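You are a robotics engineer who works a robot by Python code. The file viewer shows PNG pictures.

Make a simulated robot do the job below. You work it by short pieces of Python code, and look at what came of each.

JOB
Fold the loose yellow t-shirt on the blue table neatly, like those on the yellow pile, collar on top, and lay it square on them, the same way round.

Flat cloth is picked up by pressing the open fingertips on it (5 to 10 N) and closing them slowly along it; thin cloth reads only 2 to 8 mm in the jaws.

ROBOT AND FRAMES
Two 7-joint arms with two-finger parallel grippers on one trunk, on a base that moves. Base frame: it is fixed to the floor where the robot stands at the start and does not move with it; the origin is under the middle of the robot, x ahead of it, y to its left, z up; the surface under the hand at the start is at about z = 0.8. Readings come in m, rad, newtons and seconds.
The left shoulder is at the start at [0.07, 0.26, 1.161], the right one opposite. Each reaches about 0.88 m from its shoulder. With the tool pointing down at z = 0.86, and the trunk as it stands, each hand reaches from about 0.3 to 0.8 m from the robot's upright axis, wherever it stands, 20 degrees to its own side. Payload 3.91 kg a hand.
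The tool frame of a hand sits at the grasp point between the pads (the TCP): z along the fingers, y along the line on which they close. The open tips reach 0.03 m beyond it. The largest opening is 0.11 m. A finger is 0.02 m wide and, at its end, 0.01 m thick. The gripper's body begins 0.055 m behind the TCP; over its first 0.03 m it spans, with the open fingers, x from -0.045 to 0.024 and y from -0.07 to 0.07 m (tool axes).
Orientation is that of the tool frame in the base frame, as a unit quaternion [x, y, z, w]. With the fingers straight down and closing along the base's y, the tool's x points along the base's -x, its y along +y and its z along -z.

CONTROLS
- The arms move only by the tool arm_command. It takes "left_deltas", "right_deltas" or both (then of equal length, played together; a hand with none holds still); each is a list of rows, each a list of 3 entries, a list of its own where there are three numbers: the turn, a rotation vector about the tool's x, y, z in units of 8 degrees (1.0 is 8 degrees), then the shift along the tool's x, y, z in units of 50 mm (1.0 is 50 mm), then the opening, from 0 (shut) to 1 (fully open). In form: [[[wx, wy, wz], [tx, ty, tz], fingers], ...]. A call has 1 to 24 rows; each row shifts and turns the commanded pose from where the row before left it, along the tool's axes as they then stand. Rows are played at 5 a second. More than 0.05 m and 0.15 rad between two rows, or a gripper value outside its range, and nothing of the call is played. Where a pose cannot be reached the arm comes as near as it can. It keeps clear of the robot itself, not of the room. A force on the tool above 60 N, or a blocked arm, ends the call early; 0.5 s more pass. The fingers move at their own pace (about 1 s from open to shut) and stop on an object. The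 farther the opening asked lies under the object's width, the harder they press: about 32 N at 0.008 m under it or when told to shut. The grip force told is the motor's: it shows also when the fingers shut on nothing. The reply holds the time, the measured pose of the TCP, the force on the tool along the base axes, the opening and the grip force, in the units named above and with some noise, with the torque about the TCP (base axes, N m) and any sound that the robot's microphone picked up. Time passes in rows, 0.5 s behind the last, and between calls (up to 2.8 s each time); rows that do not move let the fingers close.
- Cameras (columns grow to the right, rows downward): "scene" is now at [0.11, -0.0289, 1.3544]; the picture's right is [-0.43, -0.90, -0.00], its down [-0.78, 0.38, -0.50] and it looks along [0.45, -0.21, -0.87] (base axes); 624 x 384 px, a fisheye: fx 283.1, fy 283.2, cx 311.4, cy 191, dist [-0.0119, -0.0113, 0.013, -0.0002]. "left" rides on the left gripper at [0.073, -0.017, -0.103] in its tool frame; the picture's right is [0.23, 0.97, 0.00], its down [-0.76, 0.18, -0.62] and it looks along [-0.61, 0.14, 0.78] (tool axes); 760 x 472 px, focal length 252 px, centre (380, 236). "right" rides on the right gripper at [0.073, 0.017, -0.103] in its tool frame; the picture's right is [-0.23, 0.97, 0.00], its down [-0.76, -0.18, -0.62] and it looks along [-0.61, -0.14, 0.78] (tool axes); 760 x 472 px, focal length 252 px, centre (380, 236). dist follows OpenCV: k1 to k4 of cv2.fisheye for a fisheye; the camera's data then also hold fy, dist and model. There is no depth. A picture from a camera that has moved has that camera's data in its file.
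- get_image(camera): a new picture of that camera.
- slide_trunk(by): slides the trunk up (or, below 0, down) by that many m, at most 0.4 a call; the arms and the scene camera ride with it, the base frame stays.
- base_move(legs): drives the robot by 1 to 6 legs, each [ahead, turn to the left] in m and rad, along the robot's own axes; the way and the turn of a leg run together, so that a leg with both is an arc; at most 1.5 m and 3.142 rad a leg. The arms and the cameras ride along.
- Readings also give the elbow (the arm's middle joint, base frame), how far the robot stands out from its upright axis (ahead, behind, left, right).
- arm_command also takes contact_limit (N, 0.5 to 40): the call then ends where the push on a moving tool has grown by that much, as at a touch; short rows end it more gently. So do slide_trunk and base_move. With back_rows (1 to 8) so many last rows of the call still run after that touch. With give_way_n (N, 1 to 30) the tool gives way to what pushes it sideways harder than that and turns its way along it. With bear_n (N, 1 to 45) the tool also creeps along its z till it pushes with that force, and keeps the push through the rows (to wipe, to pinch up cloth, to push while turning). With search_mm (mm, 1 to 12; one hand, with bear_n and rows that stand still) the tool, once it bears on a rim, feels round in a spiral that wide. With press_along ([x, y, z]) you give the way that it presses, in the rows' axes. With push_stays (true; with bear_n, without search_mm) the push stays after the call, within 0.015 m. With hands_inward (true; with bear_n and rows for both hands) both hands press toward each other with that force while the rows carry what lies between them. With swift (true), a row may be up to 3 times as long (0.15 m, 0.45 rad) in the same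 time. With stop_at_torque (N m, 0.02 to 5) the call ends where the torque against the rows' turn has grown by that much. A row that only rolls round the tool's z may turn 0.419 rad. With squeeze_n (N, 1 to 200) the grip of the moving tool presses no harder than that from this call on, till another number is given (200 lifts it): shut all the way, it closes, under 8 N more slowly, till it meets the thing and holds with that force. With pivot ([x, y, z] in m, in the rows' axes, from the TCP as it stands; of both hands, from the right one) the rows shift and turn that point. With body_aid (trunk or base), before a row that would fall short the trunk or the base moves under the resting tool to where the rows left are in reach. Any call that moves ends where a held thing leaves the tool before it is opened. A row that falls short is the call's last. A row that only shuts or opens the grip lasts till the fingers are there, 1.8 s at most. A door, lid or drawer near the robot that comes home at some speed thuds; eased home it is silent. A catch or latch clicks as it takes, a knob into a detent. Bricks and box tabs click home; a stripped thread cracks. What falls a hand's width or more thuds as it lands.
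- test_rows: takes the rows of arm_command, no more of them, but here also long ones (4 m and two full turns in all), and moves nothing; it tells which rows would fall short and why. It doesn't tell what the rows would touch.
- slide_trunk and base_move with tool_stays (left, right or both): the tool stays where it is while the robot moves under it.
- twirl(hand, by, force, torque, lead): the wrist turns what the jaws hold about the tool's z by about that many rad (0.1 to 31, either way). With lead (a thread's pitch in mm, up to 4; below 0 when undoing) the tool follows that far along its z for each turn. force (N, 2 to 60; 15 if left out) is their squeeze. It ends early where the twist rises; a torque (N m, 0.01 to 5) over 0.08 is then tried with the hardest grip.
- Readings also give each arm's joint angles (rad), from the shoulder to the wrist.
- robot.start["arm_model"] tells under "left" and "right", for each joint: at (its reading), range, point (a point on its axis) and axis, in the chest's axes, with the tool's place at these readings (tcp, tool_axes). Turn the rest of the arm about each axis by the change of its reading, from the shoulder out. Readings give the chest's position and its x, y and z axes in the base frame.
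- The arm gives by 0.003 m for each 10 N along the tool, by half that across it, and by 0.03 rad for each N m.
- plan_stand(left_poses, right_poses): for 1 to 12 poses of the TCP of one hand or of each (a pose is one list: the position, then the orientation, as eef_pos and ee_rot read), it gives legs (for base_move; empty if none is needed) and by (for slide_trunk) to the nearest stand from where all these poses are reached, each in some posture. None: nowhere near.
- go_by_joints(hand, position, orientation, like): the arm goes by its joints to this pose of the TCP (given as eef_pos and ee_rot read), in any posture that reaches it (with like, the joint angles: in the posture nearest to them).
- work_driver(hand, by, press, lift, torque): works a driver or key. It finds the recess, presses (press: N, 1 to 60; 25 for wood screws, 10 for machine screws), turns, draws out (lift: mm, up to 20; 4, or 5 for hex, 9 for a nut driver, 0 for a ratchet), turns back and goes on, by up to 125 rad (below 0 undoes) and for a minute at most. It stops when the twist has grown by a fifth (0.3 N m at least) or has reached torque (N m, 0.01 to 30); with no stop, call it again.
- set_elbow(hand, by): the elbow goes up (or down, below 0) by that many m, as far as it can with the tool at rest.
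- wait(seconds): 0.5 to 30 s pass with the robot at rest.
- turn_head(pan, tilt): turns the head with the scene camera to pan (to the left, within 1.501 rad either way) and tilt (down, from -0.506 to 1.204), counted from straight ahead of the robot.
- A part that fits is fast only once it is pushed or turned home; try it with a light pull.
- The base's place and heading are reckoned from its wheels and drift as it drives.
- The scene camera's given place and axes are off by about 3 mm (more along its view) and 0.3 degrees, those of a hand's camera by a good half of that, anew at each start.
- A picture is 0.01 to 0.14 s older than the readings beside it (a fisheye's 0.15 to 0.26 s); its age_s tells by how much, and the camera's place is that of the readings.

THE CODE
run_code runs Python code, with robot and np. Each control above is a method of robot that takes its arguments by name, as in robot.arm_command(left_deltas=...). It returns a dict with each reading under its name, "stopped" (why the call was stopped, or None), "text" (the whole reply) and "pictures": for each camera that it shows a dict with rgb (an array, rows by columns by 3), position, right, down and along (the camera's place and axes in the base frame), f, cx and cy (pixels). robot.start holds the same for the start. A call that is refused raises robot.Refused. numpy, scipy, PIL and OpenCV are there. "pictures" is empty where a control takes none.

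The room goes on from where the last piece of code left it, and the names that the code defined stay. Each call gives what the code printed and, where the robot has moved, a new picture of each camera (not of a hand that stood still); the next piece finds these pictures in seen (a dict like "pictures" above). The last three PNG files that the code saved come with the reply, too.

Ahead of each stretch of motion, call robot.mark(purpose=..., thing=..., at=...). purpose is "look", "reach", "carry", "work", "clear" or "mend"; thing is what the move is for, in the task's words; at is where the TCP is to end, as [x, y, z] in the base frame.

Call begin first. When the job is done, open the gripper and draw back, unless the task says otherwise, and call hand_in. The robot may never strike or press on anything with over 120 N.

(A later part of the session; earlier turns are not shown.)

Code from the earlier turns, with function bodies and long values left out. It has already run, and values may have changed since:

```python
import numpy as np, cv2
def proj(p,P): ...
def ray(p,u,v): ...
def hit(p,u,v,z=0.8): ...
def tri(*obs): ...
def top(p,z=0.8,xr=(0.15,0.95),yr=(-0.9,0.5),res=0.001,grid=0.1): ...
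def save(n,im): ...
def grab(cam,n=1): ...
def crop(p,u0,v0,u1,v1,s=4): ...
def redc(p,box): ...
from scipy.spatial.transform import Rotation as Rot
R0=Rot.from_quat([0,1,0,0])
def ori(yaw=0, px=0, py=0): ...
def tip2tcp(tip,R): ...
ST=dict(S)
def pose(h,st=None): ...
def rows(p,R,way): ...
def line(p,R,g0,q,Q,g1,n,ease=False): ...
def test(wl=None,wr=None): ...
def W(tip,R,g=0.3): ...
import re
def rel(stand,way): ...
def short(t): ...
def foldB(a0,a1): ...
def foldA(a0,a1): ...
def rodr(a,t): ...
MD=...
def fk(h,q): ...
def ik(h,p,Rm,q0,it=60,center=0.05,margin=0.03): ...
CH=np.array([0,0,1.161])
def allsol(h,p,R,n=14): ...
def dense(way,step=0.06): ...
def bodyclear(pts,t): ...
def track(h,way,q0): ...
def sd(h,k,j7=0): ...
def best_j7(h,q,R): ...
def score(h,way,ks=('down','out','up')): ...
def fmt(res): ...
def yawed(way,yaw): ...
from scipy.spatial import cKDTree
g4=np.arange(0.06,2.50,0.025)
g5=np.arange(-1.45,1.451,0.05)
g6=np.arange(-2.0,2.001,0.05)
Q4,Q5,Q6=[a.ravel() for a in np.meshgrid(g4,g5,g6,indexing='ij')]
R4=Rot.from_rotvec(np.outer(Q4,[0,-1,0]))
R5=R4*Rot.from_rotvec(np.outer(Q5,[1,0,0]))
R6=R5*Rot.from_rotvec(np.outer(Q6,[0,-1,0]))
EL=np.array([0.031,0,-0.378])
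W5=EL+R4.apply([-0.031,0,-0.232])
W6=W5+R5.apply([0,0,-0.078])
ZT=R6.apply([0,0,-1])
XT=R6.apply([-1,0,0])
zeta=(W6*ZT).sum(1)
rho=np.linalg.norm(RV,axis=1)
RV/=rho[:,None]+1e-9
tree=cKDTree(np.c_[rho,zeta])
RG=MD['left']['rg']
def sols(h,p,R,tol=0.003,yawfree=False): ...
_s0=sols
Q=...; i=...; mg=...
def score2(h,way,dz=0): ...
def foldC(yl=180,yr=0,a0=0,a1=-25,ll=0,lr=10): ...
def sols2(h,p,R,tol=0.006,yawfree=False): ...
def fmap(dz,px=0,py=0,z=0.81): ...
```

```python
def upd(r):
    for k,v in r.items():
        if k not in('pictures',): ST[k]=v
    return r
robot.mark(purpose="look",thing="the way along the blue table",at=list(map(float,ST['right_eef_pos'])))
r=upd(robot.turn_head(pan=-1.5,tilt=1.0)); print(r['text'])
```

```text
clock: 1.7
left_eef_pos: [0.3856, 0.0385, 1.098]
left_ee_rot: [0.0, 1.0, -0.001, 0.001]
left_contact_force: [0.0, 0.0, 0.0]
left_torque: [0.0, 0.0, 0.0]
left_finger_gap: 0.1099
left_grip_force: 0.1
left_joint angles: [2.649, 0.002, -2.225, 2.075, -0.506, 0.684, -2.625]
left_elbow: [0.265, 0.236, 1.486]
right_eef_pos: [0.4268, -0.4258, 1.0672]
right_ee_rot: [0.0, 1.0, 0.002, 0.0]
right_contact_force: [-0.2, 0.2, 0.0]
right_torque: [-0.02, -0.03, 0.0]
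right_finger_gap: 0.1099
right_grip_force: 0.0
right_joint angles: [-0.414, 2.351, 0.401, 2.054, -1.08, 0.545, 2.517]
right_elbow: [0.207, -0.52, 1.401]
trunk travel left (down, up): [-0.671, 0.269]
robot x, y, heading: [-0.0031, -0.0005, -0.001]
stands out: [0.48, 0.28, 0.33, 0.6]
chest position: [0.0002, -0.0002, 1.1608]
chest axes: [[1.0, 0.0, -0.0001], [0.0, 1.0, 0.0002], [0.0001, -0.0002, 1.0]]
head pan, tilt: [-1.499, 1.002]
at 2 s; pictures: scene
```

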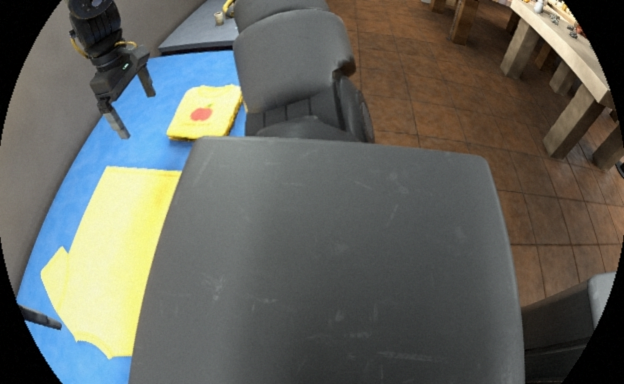

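```python
robot.mark(purpose="reach",thing="loose yellow t-shirt",at=[0.387,-0.276,1.178])
r=upd(robot.base_move(legs=[[0,-1.571],[0.26,0],[0,1.431]])); print(r['text'])
if not r['stopped']:
    r=upd(robot.slide_trunk(by=0.08))
    r=upd(robot.turn_head(pan=0.1,tilt=1.0)); print(r['text'])
```

```text
clock: 10.9
left_eef_pos: [0.3906, -0.2743, 1.0985]
left_ee_rot: [0.065, 0.998, 0.0, 0.001]
left_contact_force: [0.0, -0.4, -0.2]
left_torque: [0.04, 0.0, 0.0]
left_finger_gap: 0.1099
left_grip_force: 0.1
left_joint angles: [2.649, 0.003, -2.225, 2.073, -0.508, 0.686, -2.627]
left_elbow: [0.297, -0.062, 1.485]
right_eef_pos: [0.3709, -0.74, 1.0666]
right_ee_rot: [0.065, 0.998, 0.002, 0.0]
right_contact_force: [0.0, -0.2, 0.2]
right_torque: [0.03, 0.01, -0.01]
right_finger_gap: 0.1099
right_grip_force: 0.1
right_joint angles: [-0.415, 2.351, 0.401, 2.054, -1.079, 0.543, 2.519]
right_elbow: [0.141, -0.805, 1.401]
trunk travel left (down, up): [-0.671, 0.269]
robot x, y, heading: [0.0051, -0.2648, -0.129]
stands out: [0.48, 0.28, 0.33, 0.6]
chest position: [0.003, -0.2629, 1.1608]
chest axes: [[0.9916, -0.1293, 0.0001], [0.1293, 0.9916, 0.0007], [-0.0002, -0.0007, 1.0]]
head pan, tilt: [-1.499, 1.002]
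clock: 14.6
left_eef_pos: [0.3912, -0.2742, 1.1786]
left_ee_rot: [0.065, 0.998, -0.001, 0.001]
left_contact_force: [-0.1, 0.3, 0.0]
left_torque: [-0.04, -0.01, 0.01]
left_finger_gap: 0.1099
left_grip_force: 0.0
left_joint angles: [2.651, 0.002, -2.227, 2.073, -0.506, 0.686, -2.627]
left_elbow: [0.297, -0.062, 1.566]
right_eef_pos: [0.3712, -0.7397, 1.1468]
right_ee_rot: [0.065, 0.998, 0.002, 0.0]
right_contact_force: [-0.2, -0.3, 0.4]
right_torque: [0.04, -0.02, 0.0]
right_finger_gap: 0.1099
right_grip_force: 0.0
right_joint angles: [-0.415, 2.353, 0.401, 2.054, -1.077, 0.545, 2.517]
right_elbow: [0.141, -0.805, 1.481]
trunk travel left (down, up): [-0.751, 0.189]
robot x, y, heading: [0.0051, -0.2648, -0.131]
stands out: [0.48, 0.28, 0.33, 0.6]
chest position: [0.0033, -0.2624, 1.2406]
chest axes: [[0.9915, -0.13, -0.0001], [0.13, 0.9915, 0.0002], [0.0001, -0.0002, 1.0]]
head pan, tilt: [0.099, 1.002]
at 15 s; pictures: scene, right, left
```

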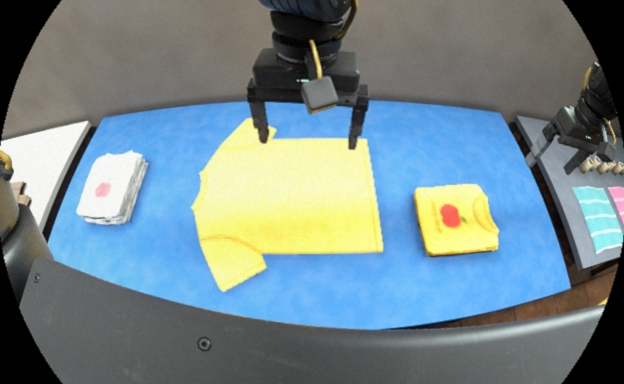

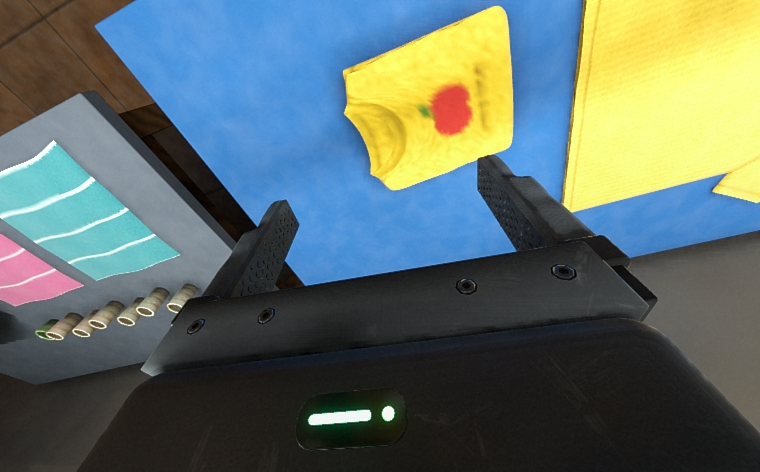

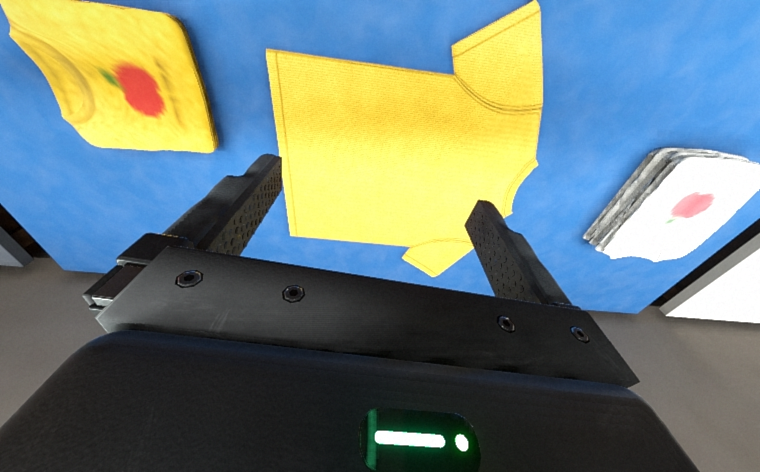

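```python
B={k:grab(k,3) for k in ['scene','left','right']}
def ymask(rgb):
    a=rgb.astype(int); return (((a[...,0]+a[...,1])/2-a[...,2])>25)&(a[...,0]>110)&(a[...,1]>90)
for nm,l,rr in [('hemfar',(290,236),(563,209)),('sleeve low far',(402,257),(712,190))]:
    print(nm,tri((B['left'],*l),(B['right'],*rr)))
print(tri((B['left'],266,48.5),(B['scene'],383.5,250.5)),tri((B['left'],537,-1),(B['scene'],222,291)),tri((B['left'],538,164),(B['scene'],192,208)))
a=redc(B['right'],(420,70,490,150)); b=redc(B['scene'],(430,195,470,235)); c=redc(B['left'],(100,50,180,130))
print('apple',tri((B['right'],*a),(B['scene'],*b),(B['left'],*c)))
for k in ['left','scene']: save(k+'.png',top(B[k],z=0.805,xr=(0.22,0.88),yr=(-0.52,0.1),res=0.0006,grid=0.05))
save('r.png',top(B['right'],z=0.805,xr=(0.1,0.88),yr=(-0.9,0.1),res=0.001,grid=0.05))
```

```text
hemfar (array([ 0.70249589, -0.45731656,  0.81331009]), [np.float64(0.007447547449362346), np.float64(0.0074475474493623925)])
sleeve low far (array([ 0.75772212, -0.18109342,  0.805145  ]), [np.float64(0.0019383490161381273), np.float64(0.0019383490161384727)])
(array([ 0.35016167, -0.45276388,  0.80733353]), [np.float64(0.0007079557789528071), np.float64(0.0007079557789527914)]) (array([ 0.25759349, -0.07106961,  0.80950355]), [np.float64(0.0013199132865138621), np.float64(0.0013199132865139036)]) (array([0.48090586, 0.04189242, 0.81020213]), [np.float64(0.0017188729885413761), np.float64(0.0017188729885414472)])
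apple (array([ 0.41864518, -0.64359858,  0.83790479]), [np.float64(0.00044185461706239433), np.float64(0.0025776968607948607), np.float64(0.002253827834324135)])
at 15 s; pictures: left.png, scene.png, r.png
```

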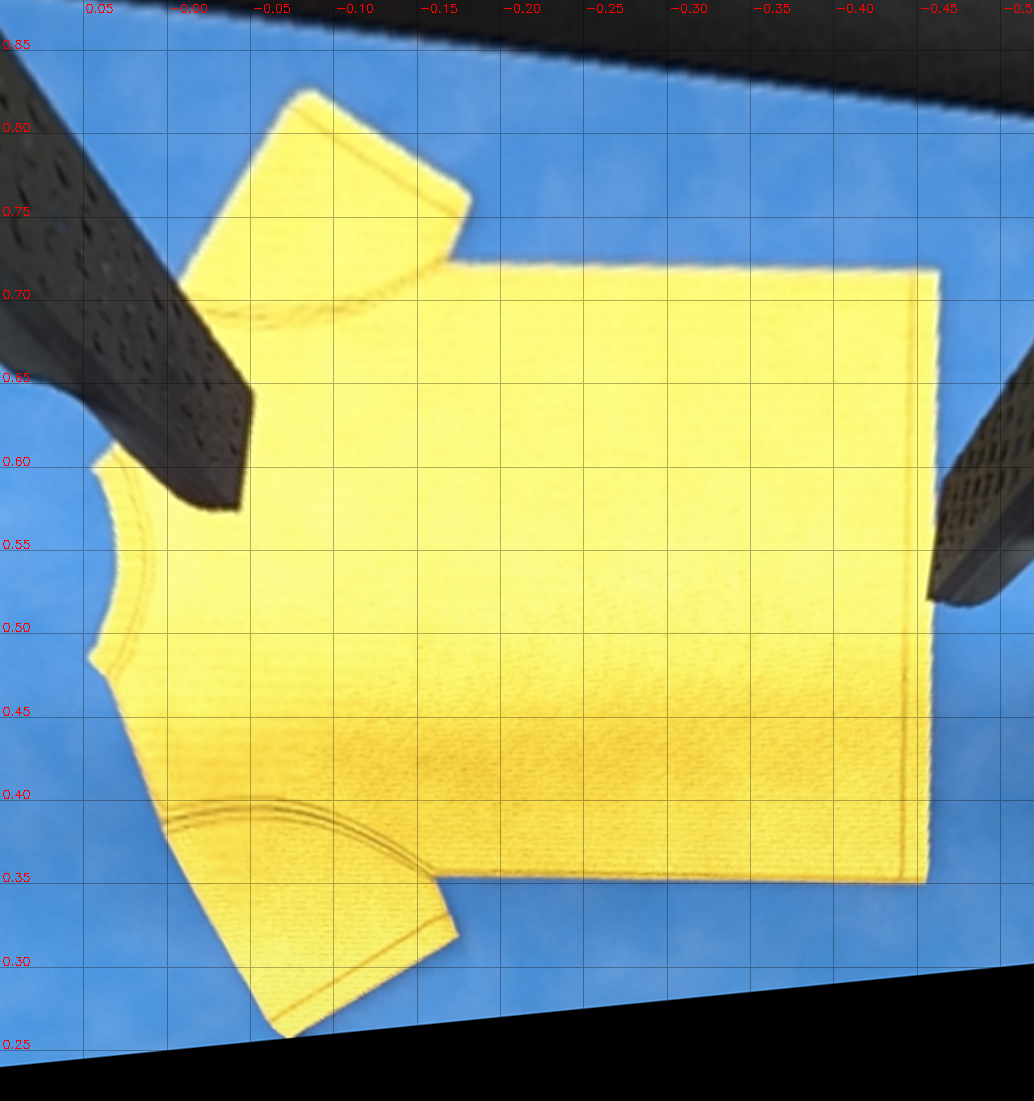

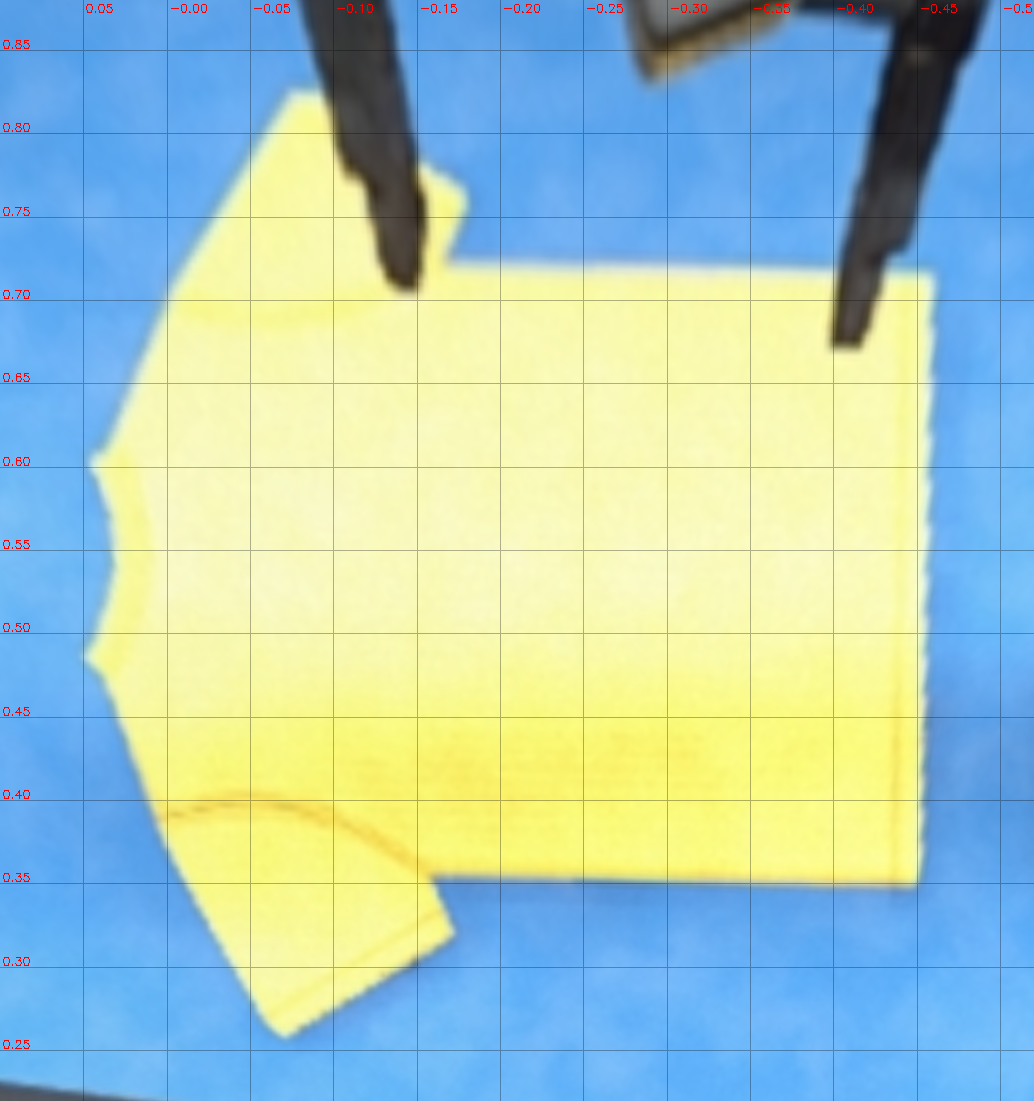

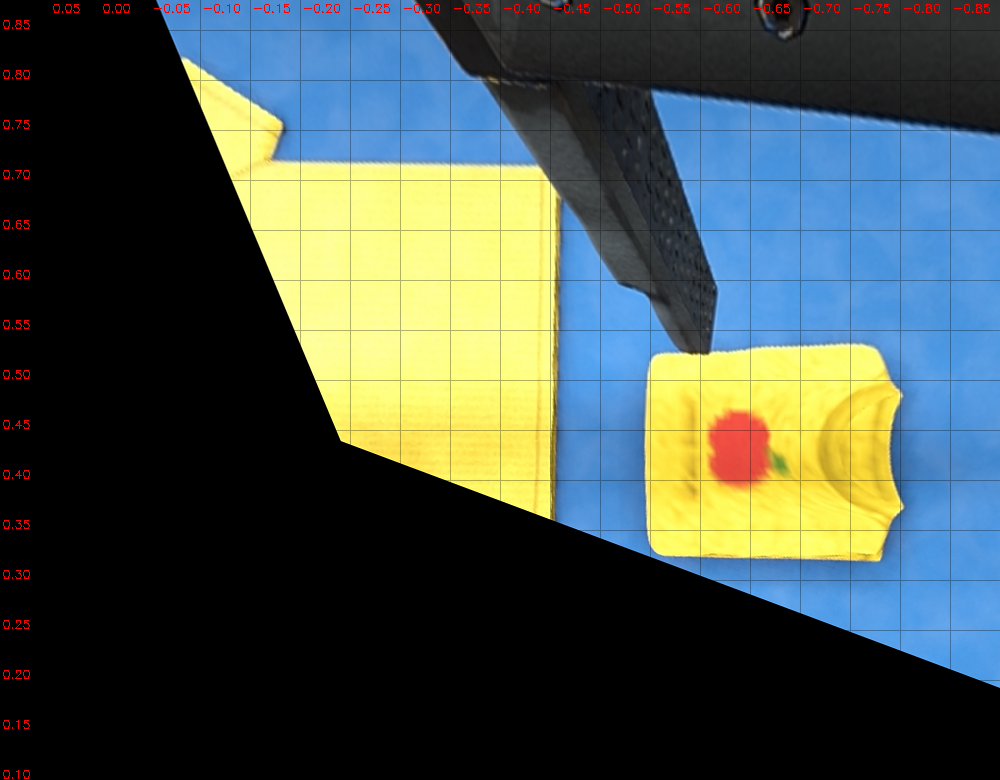

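```python
def chest():
    c=np.array(ST['chest position']); ax=np.array(ST['chest axes'])  # check layout
    hd=ST['robot x, y, heading'][2]
    return (c[0],c[1],np.degrees(hd),c[2]-1.161)
print(chest())
def fkw(h,q,st=None):
    st=st or chest(); t,R,pts,_=fk(h,q); Z=Rot.from_euler('z',st[2],degrees=True); o=np.array([st[0],st[1],1.161+st[3]])
    return Z.apply(t)+o,Z*Rot.from_matrix(R),Z.apply(pts)+o
for h in ['left','right']: print(fkw(h,ST[h+'_joint angles'])[0],ST[h+'_eef_pos'])
YA=180-0.9
def xc(y): return 0.533+0.016*(y+0.458)
def arc(p0,p1,h,a0,a1,n,yaw=YA,g=0):
    p0=np.array(p0);p1=np.array(p1);out=[]
    for i in range(1,n+1):
        t=i/n; th=np.pi*t; s=(1-np.cos(th))/2
        p=p0+(p1-p0)*s; p[2]+=h*np.sin(th)
        out.append(W(p,ori(yaw,a0+(a1-a0)*t),g))
    return out
def pathA(aL,aR,a1):
    wl=[W([0.79,-0.093,0.885],ori(YA,aL)),W([0.803,-0.093,0.806],ori(YA,aL))]+arc([0.803,-0.093,0.806],[0.485,-0.088,0.835],0.125,aL,a1,6)
    wr=[W([0.70,-0.436,0.885],ori(YA,aR)),W([0.708,-0.436,0.806],ori(YA,aR))]+arc([0.708,-0.42,0.806],[0.565,-0.418,0.83],0.055,aR,a1,6)
    return wl,wr
for aa in [(15,10,55),(20,15,55),(25,20,55),(20,20,45)]:
    wl,wr=pathA(*aa); print(aa)
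    for h,w in [('left',wl),('right',wr)]:
        res=score2(h,rel(chest(),w),chest()[3]); print('  ',h,fmt(res))
        for r_ in res:
            if r_[5] is not None: print('       ',r_[5][0].round(2),r_[5][2].round(2),r_[5][-1].round(2))
save('a.png',crop(B['right'],540,0,640,220,5))
```

```text
(np.float64(0.0033), np.float64(-0.2624), np.float64(-7.505747116213785), np.float64(0.0795999999999999))
[ 0.39098924 -0.27428615  1.17873051] [0.3912, -0.2742, 1.1786]
[ 0.3704917  -0.73943969  1.14699936] [0.3712, -0.7397, 1.1468]
(15, 10, 55)
   left  e0.000 m0.12 c0.07 z0.88 j3 -1.3..0.3 j7 -2.7..-0.5
        [ 1.13  0.15 -0.18  0.58 -0.98 -1.33 -2.06] [ 1.11  0.09 -0.23  0.33 -0.46 -1.12 -2.52] [ 0.64  0.7  -1.29  2.27 -1.21 -1.74 -0.5 ]
        [ 1.57  0.15 -2.18  0.58 -0.99  0.33 -0.84] [ 1.4   0.03 -2.54  0.34 -0.68  0.59 -0.62] [ 0.85  0.72 -1.61  2.27 -0.95 -1.73 -0.52]
   right  e0.000 m0.26 c0.09 z0.93 j3 -1.9..-0.2 j7 -2.3..-1.5 |  e0.000 m0.06 c0.07 z0.87 j3 -0.8..-0.0 j7 2.5..2.8
        [ 1.16 -0.12 -0.24  0.51 -1.09 -1.4  -1.94] [ 1.09 -0.14 -0.33  0.39 -0.63 -1.23 -2.33] [ 1.11  0.43 -1.93  1.87  0.16 -1.31 -1.46]
        [ 1.01 -0.3  -0.26  0.72  0.83 -1.6   2.59] [ 1.02 -0.32 -0.04  0.44  0.57 -1.28  2.75] [ 0.1  -0.08 -0.55  1.85  0.65 -0.95  2.85]
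(20, 15, 55)
   left  e0.000 m0.09 c0.08 z0.88 j3 -1.3..0.2 j7 -2.6..-0.5
        [ 1.05  0.17 -0.2   0.76 -1.04 -1.32 -1.97] [ 1.06  0.16 -0.43  0.49 -0.71 -1.01 -2.16] [ 0.65  0.7  -1.3   2.27 -1.2  -1.74 -0.5 ]
        [ 1.52  0.27 -1.86  0.75 -1.05 -0.03 -0.92] [ 1.38  0.08 -2.2   0.36 -0.81  0.29 -0.87] [ 0.85  0.72 -1.61  2.27 -0.95 -1.73 -0.52]
   right  e0.000 m0.25 c0.11 z0.94 j3 -1.9..-0.3 j7 -2.0..-1.4 |  e0.000 m0.25 c0.10 z0.93 j3 -1.9..-0.1 j7 -2.2..-1.4
        [ 1.1  -0.09 -0.31  0.67 -1.21 -1.35 -1.78] [ 1.06 -0.08 -0.51  0.52 -0.85 -1.12 -2.03] [ 1.13  0.43 -1.95  1.87  0.11 -1.31 -1.39]
        [ 0.96 -0.15 -0.11  0.87 -0.89 -1.59 -2.18] [ 1.01 -0.09 -0.42  0.59 -0.77 -1.21 -2.14] [ 1.11  0.43 -1.94  1.87  0.14 -1.31 -1.43]
(25, 20, 55)
   left  e0.000 m0.12 c0.08 z0.88 j3 -1.3..0.2 j7 -2.6..-0.5
        [ 0.98  0.21 -0.26  0.91 -1.04 -1.28 -1.9 ] [ 1.    0.22 -0.55  0.67 -0.76 -0.97 -2.  ] [ 0.65  0.7  -1.31  2.27 -1.19 -1.74 -0.51]
        [ 1.49  0.36 -1.75  0.92 -1.02 -0.22 -0.91] [ 1.33  0.24 -1.71  0.59 -0.88 -0.18 -1.11] [ 0.86  0.72 -1.63  2.27 -0.94 -1.73 -0.52]
   right  e0.000 m0.37 c0.14 z1.12 j3 -2.1..-1.7 j7 -1.0..-0.5 |  e0.000 m0.29 c0.12 z0.95 j3 -2.0..-0.3 j7 -1.9..-1.4
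        [ 1.54  0.06 -1.86  0.94 -1.06 -0.1  -0.77] [ 1.37 -0.03 -1.84  0.67 -0.96 -0.12 -0.96] [ 1.31  0.32 -2.1   1.86 -0.37 -1.3  -0.75]
        [ 0.99 -0.08 -0.27  0.88 -1.18 -1.41 -1.81] [ 0.99 -0.02 -0.58  0.72 -0.88 -1.1  -1.92] [ 1.13  0.42 -1.95  1.87  0.09 -1.31 -1.37]
(20, 20, 45)
   left  e0.000 m0.05 c0.07 z0.87 j3 -0.7..0.3 j7 -2.7..-1.3
        [ 1.05  0.17 -0.2   0.76 -1.04 -1.32 -1.97] [ 1.06  0.16 -0.43  0.49 -0.71 -1.01 -2.16] [ 0.26  0.66 -0.74  2.3  -0.82 -1.56 -1.3 ]
        [ 1.52  0.27 -1.86  0.75 -1.05 -0.03 -0.92] [ 1.38  0.08 -2.2   0.36 -0.81  0.29 -0.87] [ 1.55  0.15 -2.54  2.25 -1.44 -1.18  0.96]
   right  e0.000 m0.35 c0.14 z1.12 j3 -1.9..-1.7 j7 -1.0..-0.3 |  e0.000 m0.27 c0.09 z0.92 j3 -1.1..-0.2 j7 -2.2..-1.6
        [ 1.54  0.06 -1.86  0.94 -1.06 -0.1  -0.77] [ 1.37 -0.03 -1.84  0.67 -0.96 -0.12 -0.96] [ 1.26  0.33 -1.81  1.82 -0.94 -1.11 -0.48]
        [ 0.89 -0.13 -0.15  1.01 -0.87 -1.56 -2.18] [ 0.94 -0.04 -0.48  0.76 -0.8  -1.19 -2.05] [ 0.67  0.39 -1.08  1.85 -0.52 -1.33 -1.59]
at 15 s; pictures: a.png
```

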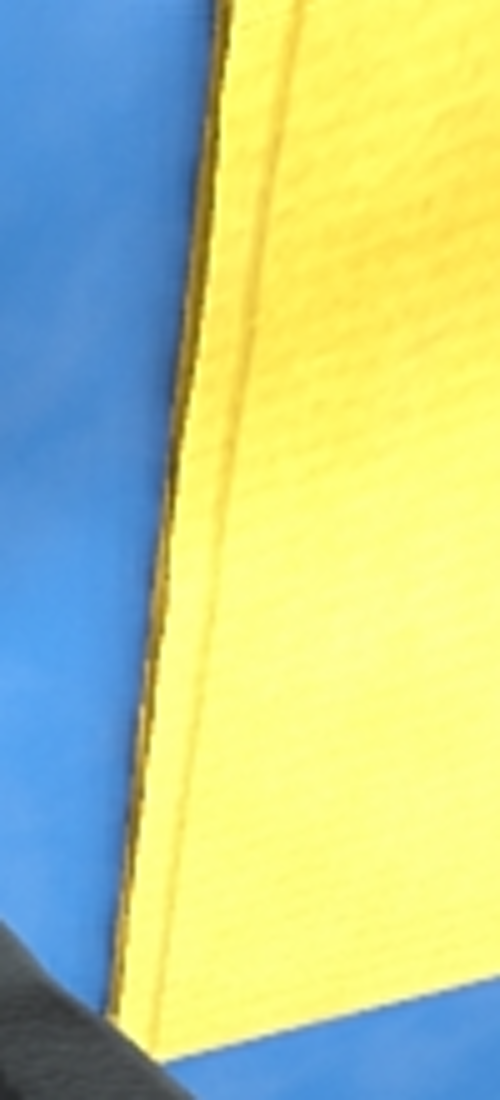

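```python
wl,wr=pathA(25,20,50)
print(short(test([wl[0]],None)))
print(short(test(dense([(*pose('left'),1)]+wl[:1],0.045)[1:]+wl[1:],None)))
def ikw(h,p,R,q0,center=0.0):
    (pp,RR,_),=rel(chest(),[(p,R,0)]); return ik(h,pp-CH,RR.as_matrix(),q0,it=80,center=center)
qL=ikw('left',wl[0][0],wl[0][1],[1.49,0.36,-1.75,0.92,-1.02,-0.22,-0.91])[0]
qR=ikw('right',wr[0][0],wr[0][1],[1.54,0.06,-1.86,0.94,-1.06,-0.1,-0.77])[0]
for h,q1 in [('left',qL),('right',qR)]:
    q0=np.array(ST[h+'_joint angles']); a=fkw(h,q0)[0]; b=fkw(h,q1)[0]; print(h,q1.round(2))
    for t in np.linspace(0,1,9):
        p,R,pts=fkw(h,q0+(q1-q0)*t); d=np.linalg.norm(np.cross(p-a,(b-a)/np.linalg.norm(b-a)))
        print('  ',p.round(2),R.apply([0,0,1]).round(2),pts[3].round(2),round(d,2))
```

```text
left hand would fall short: row 1 (row 1: joint 3, 7 at its end; short by 0.446 m and 2.688 rad; another posture of the arm reaches the last pose)
left hand would fall short: row 2, 3, 4, 5, 6, 7, 8, 9, 10, 11, 12, 13, 14, 15, 16, 17, 18, 19, 20 (row 2: joint 3, 7 at its end; short by 0.021 m and 0.122 rad; another posture of the arm reaches the last pose)
left [ 1.49  0.36 -1.75  0.92 -1.02 -0.22 -0.9 ]
   [ 0.39 -0.27  1.18] [ 0. -0. -1.] [ 0.3  -0.06  1.57] 0.0
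   [ 0.44 -0.32  1.18] [ 0.05 -0.18 -0.98] [ 0.34 -0.05  1.54] 0.06
   [ 0.5  -0.35  1.18] [ 0.11 -0.32 -0.94] [ 0.38 -0.04  1.5 ] 0.12
   [ 0.56 -0.36  1.17] [ 0.19 -0.42 -0.89] [ 0.42 -0.03  1.46] 0.16
   [ 0.63 -0.35  1.15] [ 0.28 -0.45 -0.85] [ 0.45 -0.02  1.41] 0.18
   [ 0.69 -0.31  1.11] [ 0.37 -0.42 -0.83] [ 0.47 -0.    1.36] 0.18
   [ 0.74 -0.26  1.06] [ 0.44 -0.33 -0.84] [0.48 0.01 1.31] 0.15
   [ 0.77 -0.18  0.99] [ 0.46 -0.18 -0.87] [0.48 0.03 1.26] 0.09
   [ 0.78 -0.09  0.91] [ 0.42 -0.   -0.91] [0.48 0.04 1.2 ] 0.0
right [ 1.54  0.06 -1.86  0.94 -1.06 -0.1  -0.77]
   [ 0.37 -0.74  1.15] [-0.  0. -1.] [ 0.14 -0.8   1.48] 0.0
   [ 0.35 -0.84  1.12] [ 0.19  0.12 -0.97] [ 0.06 -0.87  1.42] 0.08
   [ 0.34 -0.89  1.05] [ 0.32  0.23 -0.92] [ 0.01 -0.9   1.32] 0.17
   [ 0.36 -0.87  0.94] [ 0.36  0.36 -0.86] [ 0.03 -0.91  1.21] 0.25
   [ 0.41 -0.79  0.85] [ 0.33  0.48 -0.81] [ 0.09 -0.89  1.12] 0.27
   [ 0.48 -0.68  0.8 ] [ 0.23  0.54 -0.81] [ 0.19 -0.84  1.08] 0.25
   [ 0.55 -0.57  0.8 ] [ 0.14  0.48 -0.87] [ 0.29 -0.76  1.09] 0.19
   [ 0.62 -0.49  0.83] [ 0.15  0.28 -0.95] [ 0.38 -0.67  1.14] 0.11
   [ 0.69 -0.44  0.91] [ 0.34 -0.   -0.94] [ 0.42 -0.57  1.22] 0.0
at 15 s; pictures: scene
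```

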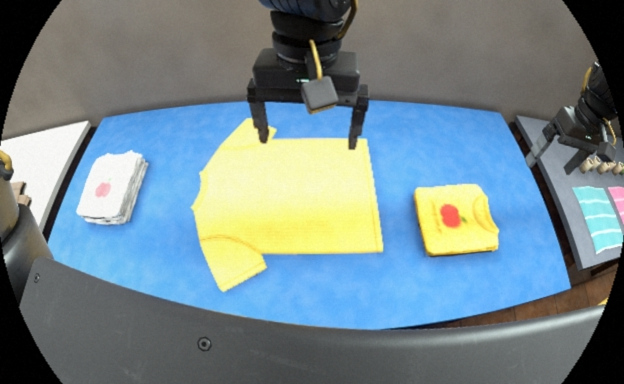

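```python
def yawlean(R):
    z=R.apply([0,0,1]); px=np.degrees(np.arcsin(z[0])); py=np.degrees(np.arctan2(z[1],-z[2]))
    Y=(Rot.from_euler('x',py,degrees=True)*Rot.from_euler('y',-px,degrees=True)).inv()*R*R0.inv()
    return np.degrees(Y.as_rotvec()[2]),px,py
print(yawlean(pose('left')[1]))
def appr(p0,o0,g0,p1,o1,g1,n,zpow=1.0):
    out=[]
    for i in range(1,n+1):
        t=i/n; o=np.array(o0)+(np.array(o1)-o0)*t; p=np.array(p0)+(np.array(p1)-p0)*t; p[2]=p0[2]+(p1[2]-p0[2])*t**zpow
        out.append((p,ori(*o),g0+(g1-g0)*t))
    return out
for y1 in [YA,YA-360]:
    w=appr(pose('left')[0],yawlean(pose('left')[1]),1,wl[0][0],(y1,25,0),0.3,24)
    print(y1,short(test(w,None)))
for tgt in [[0.62,-0.50,1.05],[0.58,-0.53,1.10],[0.55,-0.58,1.12]]:
    q1,e,m,_=ikw('right',np.array(tgt),ori(YA,20),[1.7,0.4,-1.9,1.4,-1.06,-0.1,-0.5],center=0.05); print(tgt,q1.round(2),e,m)
    h='right';q0=np.array(ST[h+'_joint angles']); a=fkw(h,q0)[0]; b=fkw(h,q1)[0]
    for t in np.linspace(0,1,7):
        p,R,pts=fkw(h,q0+(q1-q0)*t); d=np.linalg.norm(np.cross(p-a,(b-a)/np.linalg.norm(b-a)))
        print('  ',p.round(2),R.apply([0,0,1]).round(2),pts[3].round(2),round(d,2))
# could the right arm do it by rows, turning the hand?
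for y1 in [YA,YA-360]:
    w=appr(pose('right')[0],yawlean(pose('right')[1]),1,wr[0][0],(y1,20,0),0.3,24)
    print('R',y1,short(test(None,w)))
```

```text
(np.float64(-7.452965374321689), np.float64(0.10688929516060203), np.float64(-0.12178299906453562))
179.1 every row is in reach
-180.9 left hand would fall short: row 3, 4, 5, 6, 7, 8, 9, 10, 11, 12, 13, 14, 15, 16, 17, 18, 19, 20, 21, 22, 23, 24 (row 3: joint 3, 7 at its end; short by 0.006 m and 0.035 rad; another posture of the arm reaches the last pose)
[0.62, -0.5, 1.05] [ 1.93  0.32 -2.02  1.54 -1.09  0.04 -0.45] 2.2573944266347515e-15 0.37925866443124945
   [ 0.37 -0.74  1.15] [-0.  0. -1.] [ 0.14 -0.8   1.48] 0.0
   [ 0.33 -0.84  1.12] [ 0.21  0.15 -0.96] [ 0.03 -0.87  1.4 ] 0.07
   [ 0.34 -0.84  1.03] [ 0.34  0.35 -0.87] [ 0.01 -0.91  1.28] 0.15
   [ 0.41 -0.75  0.96] [ 0.33  0.53 -0.78] [ 0.08 -0.9   1.18] 0.18
   [ 0.49 -0.62  0.94] [ 0.21  0.58 -0.78] [ 0.21 -0.86  1.16] 0.15
   [ 0.56 -0.52  0.97] [ 0.16  0.4  -0.9 ] [ 0.33 -0.78  1.23] 0.1
   [ 0.62 -0.5   1.05] [ 0.34  0.   -0.94] [ 0.37 -0.67  1.36] 0.0
[0.58, -0.53, 1.1] [ 2.08  0.43 -2.04  1.73 -1.11  0.1  -0.39] 3.6830027468135664e-16 0.36073705746525
   [ 0.37 -0.74  1.15] [-0.  0. -1.] [ 0.14 -0.8   1.48] 0.0
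   [ 0.32 -0.83  1.13] [ 0.21  0.15 -0.97] [ 0.02 -0.87  1.41] 0.05
   [ 0.33 -0.83  1.05] [ 0.34  0.35 -0.87] [-0.   -0.9   1.29] 0.12
   [ 0.4  -0.74  0.99] [ 0.33  0.54 -0.78] [ 0.07 -0.9   1.2 ] 0.15
   [ 0.47 -0.62  0.99] [ 0.22  0.59 -0.78] [ 0.2  -0.87  1.19] 0.13
   [ 0.53 -0.54  1.03] [ 0.18  0.41 -0.9 ] [ 0.3  -0.8   1.27] 0.09
   [ 0.58 -0.53  1.1 ] [ 0.34 -0.   -0.94] [ 0.34 -0.7   1.4 ] 0.0
[0.55, -0.58, 1.12] [ 2.15  0.57 -2.05  1.84 -1.14  0.11 -0.43] 2.3520483994880556e-16 0.32873903381890024
   [ 0.37 -0.74  1.15] [-0.  0. -1.] [ 0.14 -0.8   1.48] 0.0
   [ 0.32 -0.83  1.13] [ 0.2   0.13 -0.97] [ 0.02 -0.86  1.42] 0.04
   [ 0.32 -0.83  1.06] [ 0.33  0.32 -0.89] [-0.01 -0.9   1.31] 0.1
   [ 0.38 -0.75  1.01] [ 0.34  0.5  -0.8 ] [ 0.05 -0.91  1.22] 0.14
   [ 0.45 -0.65  1.01] [ 0.25  0.55 -0.8 ] [ 0.16 -0.89  1.2 ] 0.12
   [ 0.51 -0.58  1.05] [ 0.21  0.39 -0.9 ] [ 0.27 -0.83  1.28] 0.08
   [ 0.55 -0.58  1.12] [ 0.34  0.   -0.94] [ 0.3  -0.75  1.41] 0.0
R 179.1 right hand would fall short: row 12, 13, 14, 15, 16, 17, 18, 19, 20, 21, 22, 23, 24 (row 12: joint 1, 2 at its end; short by 0.005 m and 0.017 rad; another posture of the arm reaches the last pose)
R -180.9 right hand would fall short: row 4, 5, 6, 7, 8, 9, 10, 11, 12, 13, 14, 15, 16, 17, 18, 19, 20, 21, 22, 23, 24 (row 4: joint 7 at its end; short by 0.017 m and 0.105 rad; another posture of the arm reaches the last pose)
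at 15 s; pictures: scene
```

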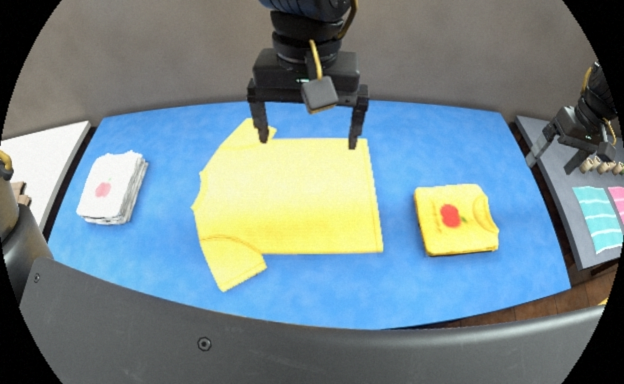

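```python
done=False
for tgt in [[0.60,-0.52,1.05],[0.55,-0.58,1.05],[0.48,-0.66,1.05],[0.42,-0.72,1.05]]:
    q1,e,m,_=ikw('right',np.array(tgt),ori(YA,20),[1.7,0.5,-1.9,1.5,-1.06,-0.1,-0.5],center=0.05)
    robot.mark(purpose="reach",thing="far hem corner of the yellow t-shirt",at=tgt)
    try:
        r=upd(robot.go_by_joints(hand='right',position=tgt,orientation=ori(YA,20).as_quat().tolist(),like=q1.tolist())); print(tgt,q1.round(2)); print(r['text']); done=True; break
    except robot.Refused as e: print(tgt,'refused',e)
```

```text
[0.6, -0.52, 1.05] [ 1.95  0.39 -2.02  1.65 -1.09  0.01 -0.43]
clock: 20.3
left_eef_pos: [0.391, -0.274, 1.1785]
left_ee_rot: [0.065, 0.998, -0.001, 0.001]
left_contact_force: [-0.3, 0.5, 0.1]
left_torque: [-0.07, -0.04, 0.01]
left_finger_gap: 0.1099
left_grip_force: 0.0
left_joint angles: [2.649, 0.002, -2.227, 2.075, -0.504, 0.684, -2.625]
left_elbow: [0.297, -0.062, 1.566]
right_eef_pos: [0.6002, -0.5199, 1.0498]
right_ee_rot: [0.985, -0.009, 0.174, -0.003]
right_contact_force: [0.0, 0.0, 0.1]
right_torque: [-0.01, -0.01, -0.01]
right_finger_gap: 0.1099
right_grip_force: 0.1
right_joint angles: [1.923, 0.403, -1.977, 1.641, -1.122, -0.007, -0.442]
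right_elbow: [0.361, -0.695, 1.354]
trunk travel left (down, up): [-0.751, 0.189]
robot x, y, heading: [0.0051, -0.2648, -0.131]
stands out: [0.68, 0.28, 0.33, 0.46]
chest position: [0.0034, -0.2623, 1.2416]
chest axes: [[0.9915, -0.1299, -0.0002], [0.1299, 0.9915, 0.0002], [0.0002, -0.0002, 1.0]]
head pan, tilt: [0.099, 1.002]
at 20 s; pictures: scene, right
```

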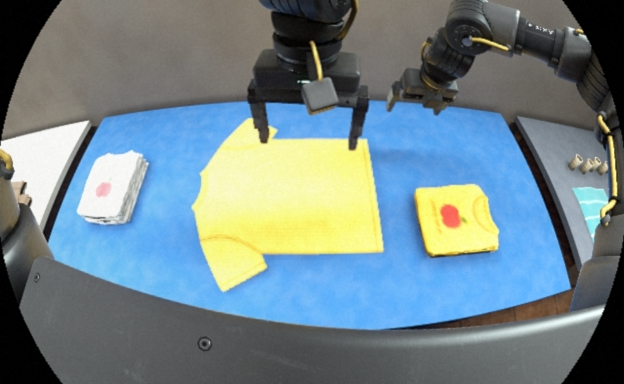

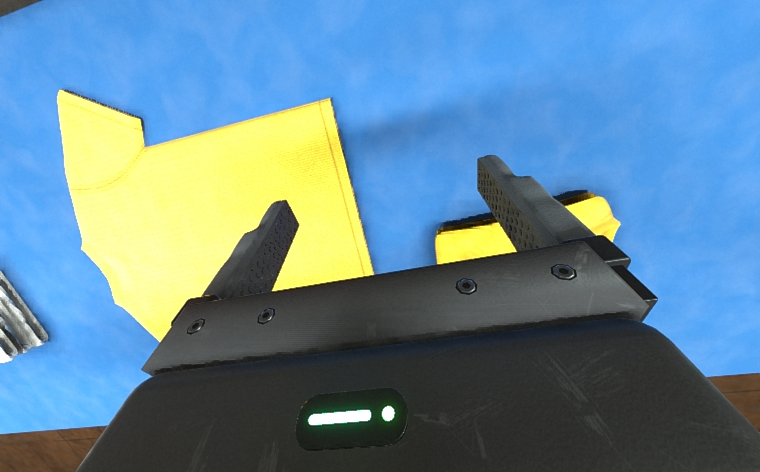

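```python
def brief(r):
    print('t',r['clock'],'stopped',r['stopped'])
    for h in ['left','right']:
        p,R=pose(h,r); print(' ',h,'tip',(p+0.03*R.apply([0,0,1])).round(4),'ypp',np.round(yawlean(R),1),'F',r[h+'_contact_force'],'gap',r[h+'_finger_gap'],'grip',r[h+'_grip_force'],'q',r[h+'_joint angles'],'el',r[h+'_elbow'])
    extra=[l for l in r['text'].split('\n') if not re.match(r'(clock|left_|right_|trunk travel|stands out|chest|head pan)',l)]
    print('  ',extra)
def go(wl=None,wr=None,check=True,**kw):
    if check:
        t=test(wl,wr)
        if 'every row is in reach' not in t: print('NOT RUN:',short(t)); return None
    if wl: kw['left_deltas']=rows(*pose('left'),wl)
    if wr: kw['right_deltas']=rows(*pose('right'),wr)
    r=upd(robot.arm_command(**kw)); brief(r); return r
gl=[0.802,-0.093,0.835]; gr=[0.709,-0.436,0.835]
oR=yawlean(pose('right')[1]); oR=(oR[0]%360,oR[1],oR[2])
wl=appr(pose('left')[0],yawlean(pose('left')[1]),1,tip2tcp(gl,ori(YA,24)),(YA,24,0),0.3,24,1.6)
wr=appr(pose('right')[0],oR,1,tip2tcp(gr,ori(YA,20)),(YA,20,0),0.3,24,1.3)
robot.mark(purpose="reach",thing="far sleeve and hem corner of the yellow t-shirt",at=wl[-1][0].tolist())
r=go(wl,wr)
```

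```text
t 25.7 stopped None
  left tip [ 0.8016 -0.0931  0.8352] ypp [179.1  23.9  -0.3] F [-1.0, -0.2, 0.5] gap 0.0331 grip 0.1 q [1.485, 0.234, -2.108, 0.744, -0.806, 0.047, -0.782] el [0.483, 0.0, 1.192]
  right tip [ 0.7084 -0.4361  0.836 ] ypp [ 1.792e+02  1.990e+01 -1.000e-01] F [-0.4, 0.3, 0.7] gap 0.0331 grip 0.1 q [1.513, -0.028, -2.117, 0.82, -0.88, 0.056, -0.705] el [0.416, -0.541, 1.202]
   ["left joints allow a turn about the tool's z of: [2.443, -6.283]", "right joints allow a turn about the tool's z of: [6.283, -2.618]", 'robot x, y, heading: [0.0051, -0.2648, -0.131]']
at 26 s; pictures: scene, right, left
```

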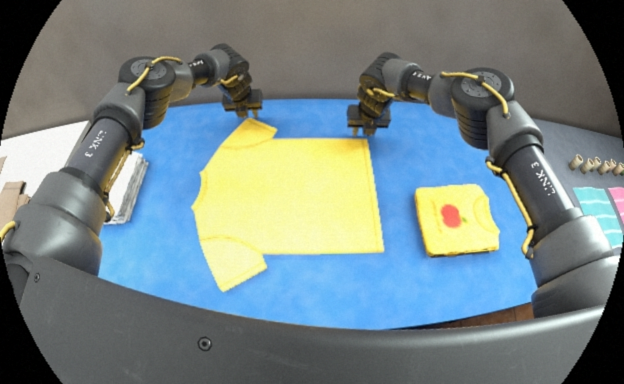

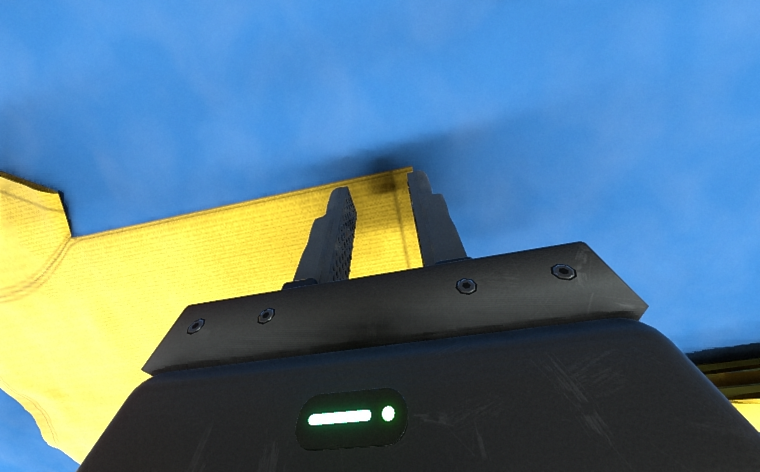

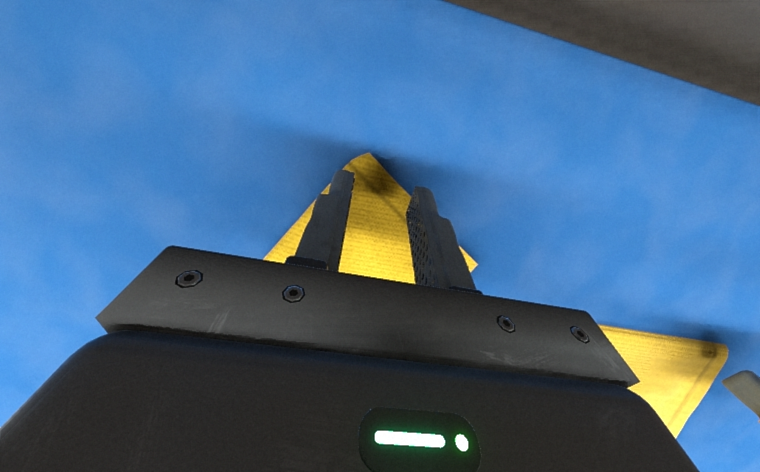

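```python
def near(h,c,z=0.807,half=0.07,p=None,pts=()):
    p=p or seen[h]; res=half*2/560
    im=top(p,z=z,xr=(c[0]-half,c[0]+half),yr=(c[1]-half,c[1]+half),res=res,grid=0.02)
    for q in pts: cv2.circle(im,(int((c[1]+half-q[1])/res),int((c[0]+half-q[0])/res)),4,(255,0,0),-1)
    return im
a=near('left',(0.79,-0.095),pts=[(0.793,-0.093+s) for s in(-0.0265,-0.0165,0.0165,0.0265)]); b=near('right',(0.70,-0.44),pts=[(0.70,-0.436+s) for s in(-0.0265,-0.0165,0.0165,0.0265)])
save('a.png',np.hstack([a[:560,:560],b[:560,:560]]))
print(hit(seen['left'],371,153,0.807),hit(seen['right'],413,167,0.807),tri((seen['right'],413,167),(seen['left'],728,346)))
for a1 in [45,55,62]:
    wl=[W([0.802,-0.093,0.804],ori(YA,24))]+arc([0.802,-0.093,0.804],[0.485,-0.088,0.832],0.125,24,a1,16)
    wr=[W([0.709,-0.436,0.804],ori(YA,20))]+arc([0.709,-0.42,0.804],[0.565,-0.418,0.83],0.055,20,a1,16)
    print(a1,short(test(wl,wr)))
```

```text
[ 0.82566575 -0.08485226  0.807     ] [ 0.71700659 -0.45869868  0.807     ] (array([ 0.71851824, -0.45882068,  0.81119301]), [np.float64(0.001218846954772988), np.float64(0.0012188469547730813)])
45 left hand would fall short: row 15, 16, 17 (row 15: joint 3, 5 at its end; short by 0.008 m and 0.017 rad; another posture of the arm reaches the last pose)
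55 every row is in reach
62 left hand would fall short: row 17 (row 17: the arm would meet the robot's body; short by 0.017 m and 0.035 rad; another posture of the arm reaches the last pose)
at 26 s; pictures: scene, a.png
```

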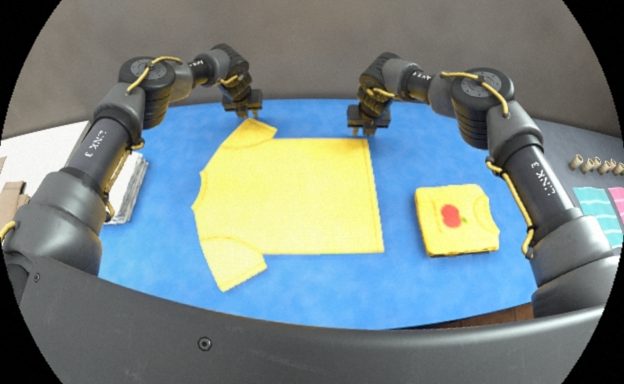

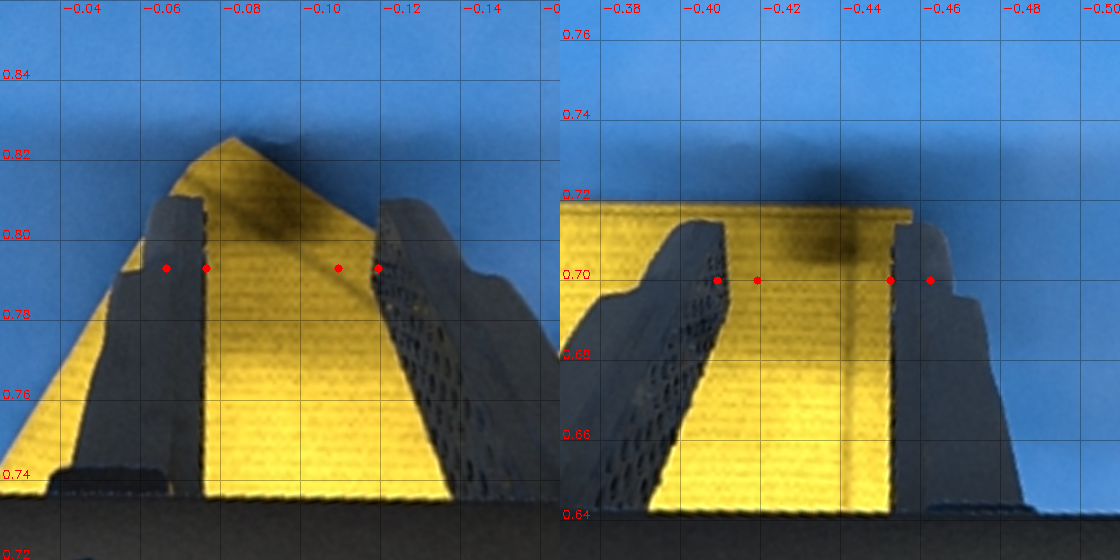

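```python
def tipof(h,st=None):
    p,R=pose(h,st); return p+0.03*R.apply([0,0,1])
RL,RR=ori(YA,24),ori(YA,20)
robot.mark(purpose="reach",thing="far sleeve and hem corner of the yellow t-shirt",at=tip2tcp([0.805,-0.090,0.806],RL).tolist())
wl=line(*pose('left'),0.3,tip2tcp([0.803,-0.090,0.814],RL),RL,0.3,3); wr=line(*pose('right'),0.3,tip2tcp([0.709,-0.430,0.814],RR),RR,0.3,3)
r=go(wl,wr)
def pinch_rows(h,g0,shift,nstill=6,nclose=8):
    p,R=pose(h); w=[(p,R,g0)]*nstill
    for i in range(1,nclose+1): w.append((p+np.array(shift)*i/nclose,R,g0*(1-i/nclose)))
    return w+[w[-1]]*3
r=go(pinch_rows('left',0.3,[0,0,0]),pinch_rows('right',0.3,[0,0.012,0]),check=False,bear_n=7)
```

```text
t 26.8 stopped None
  left tip [ 0.8032 -0.0893  0.8133] ypp [179.1  23.9   0.3] F [-0.7, 0.1, 0.2] gap 0.0331 grip 0.1 q [1.44, 0.206, -2.126, 0.667, -0.777, 0.066, -0.805] el [0.48, -0.01, 1.175]
  right tip [ 0.7096 -0.4302  0.8129] ypp [ 1.792e+02  1.980e+01 -1.000e-01] F [-0.2, 0.1, 0.4] gap 0.0331 grip 0.0 q [1.463, -0.065, -2.136, 0.738, -0.852, 0.07, -0.726] el [0.414, -0.527, 1.183]
   ["left joints allow a turn about the tool's z of: [2.443, -6.283]", "right joints allow a turn about the tool's z of: [6.283, -2.618]", 'robot x, y, heading: [0.0051, -0.2648, -0.131]']
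t 30.4 stopped None
  left tip [ 0.8075 -0.0905  0.8062] ypp [178.9  24.2   0. ] F [-1.7, -1.1, 7.0] gap 0.0036 grip 12.3 q [1.408, 0.171, -2.142, 0.574, -0.754, 0.11, -0.829] el [0.478, -0.023, 1.163]
  right tip [ 0.7134 -0.4199  0.8059] ypp [178.8  20.3  -0.2] F [-0.3, -1.4, 7.2] gap 0.0031 grip 31.7 q [1.429, -0.12, -2.155, 0.635, -0.843, 0.099, -0.74] el [0.411, -0.506, 1.171]
   ["left joints allow a turn about the tool's z of: [2.443, -6.283]", "right joints allow a turn about the tool's z of: [6.283, -2.618]", 'robot x, y, heading: [0.0051, -0.2648, -0.131]']
at 30 s; pictures: scene, right, left
```

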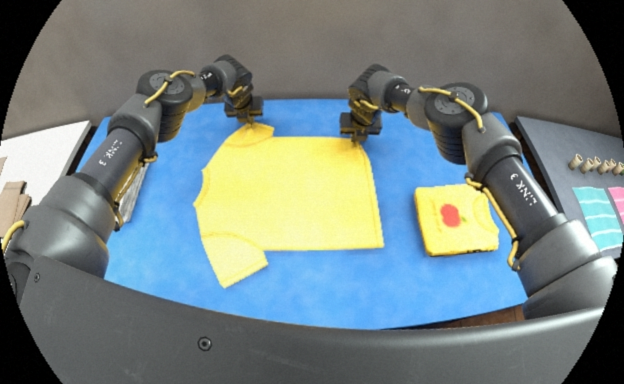

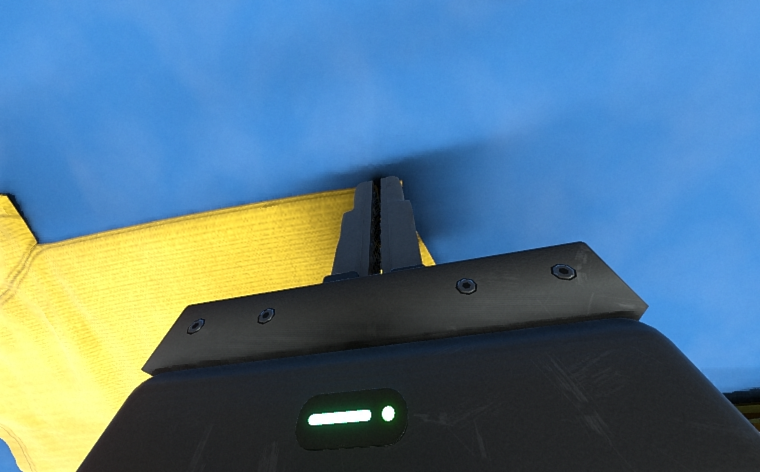

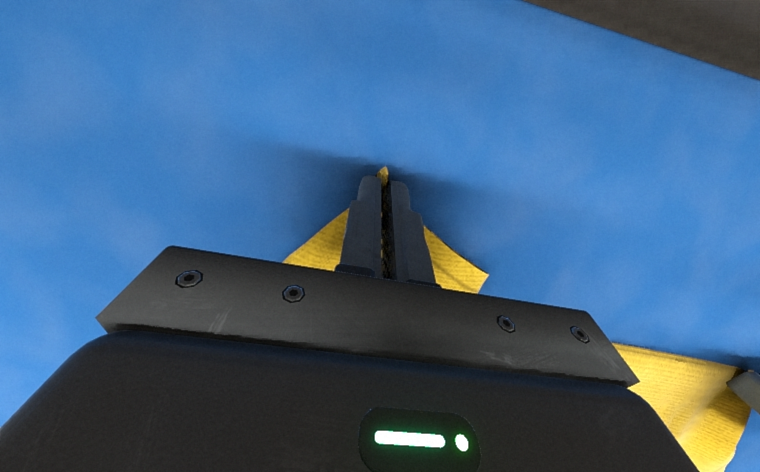

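```python
def view(name='s.png',cam='scene',n=3,z=0.808,xr=(0.22,0.88),yr=(-0.52,0.1),res=0.0006,p=None):
    p=p or grab(cam,n); save(name,top(p,z=z,xr=xr,yr=yr,res=res,grid=0.05)); return p
C1=view()
save('a.png',crop(C1,180,90,400,300,5))
```

```text
at 30 s; pictures: s.png, a.png
```

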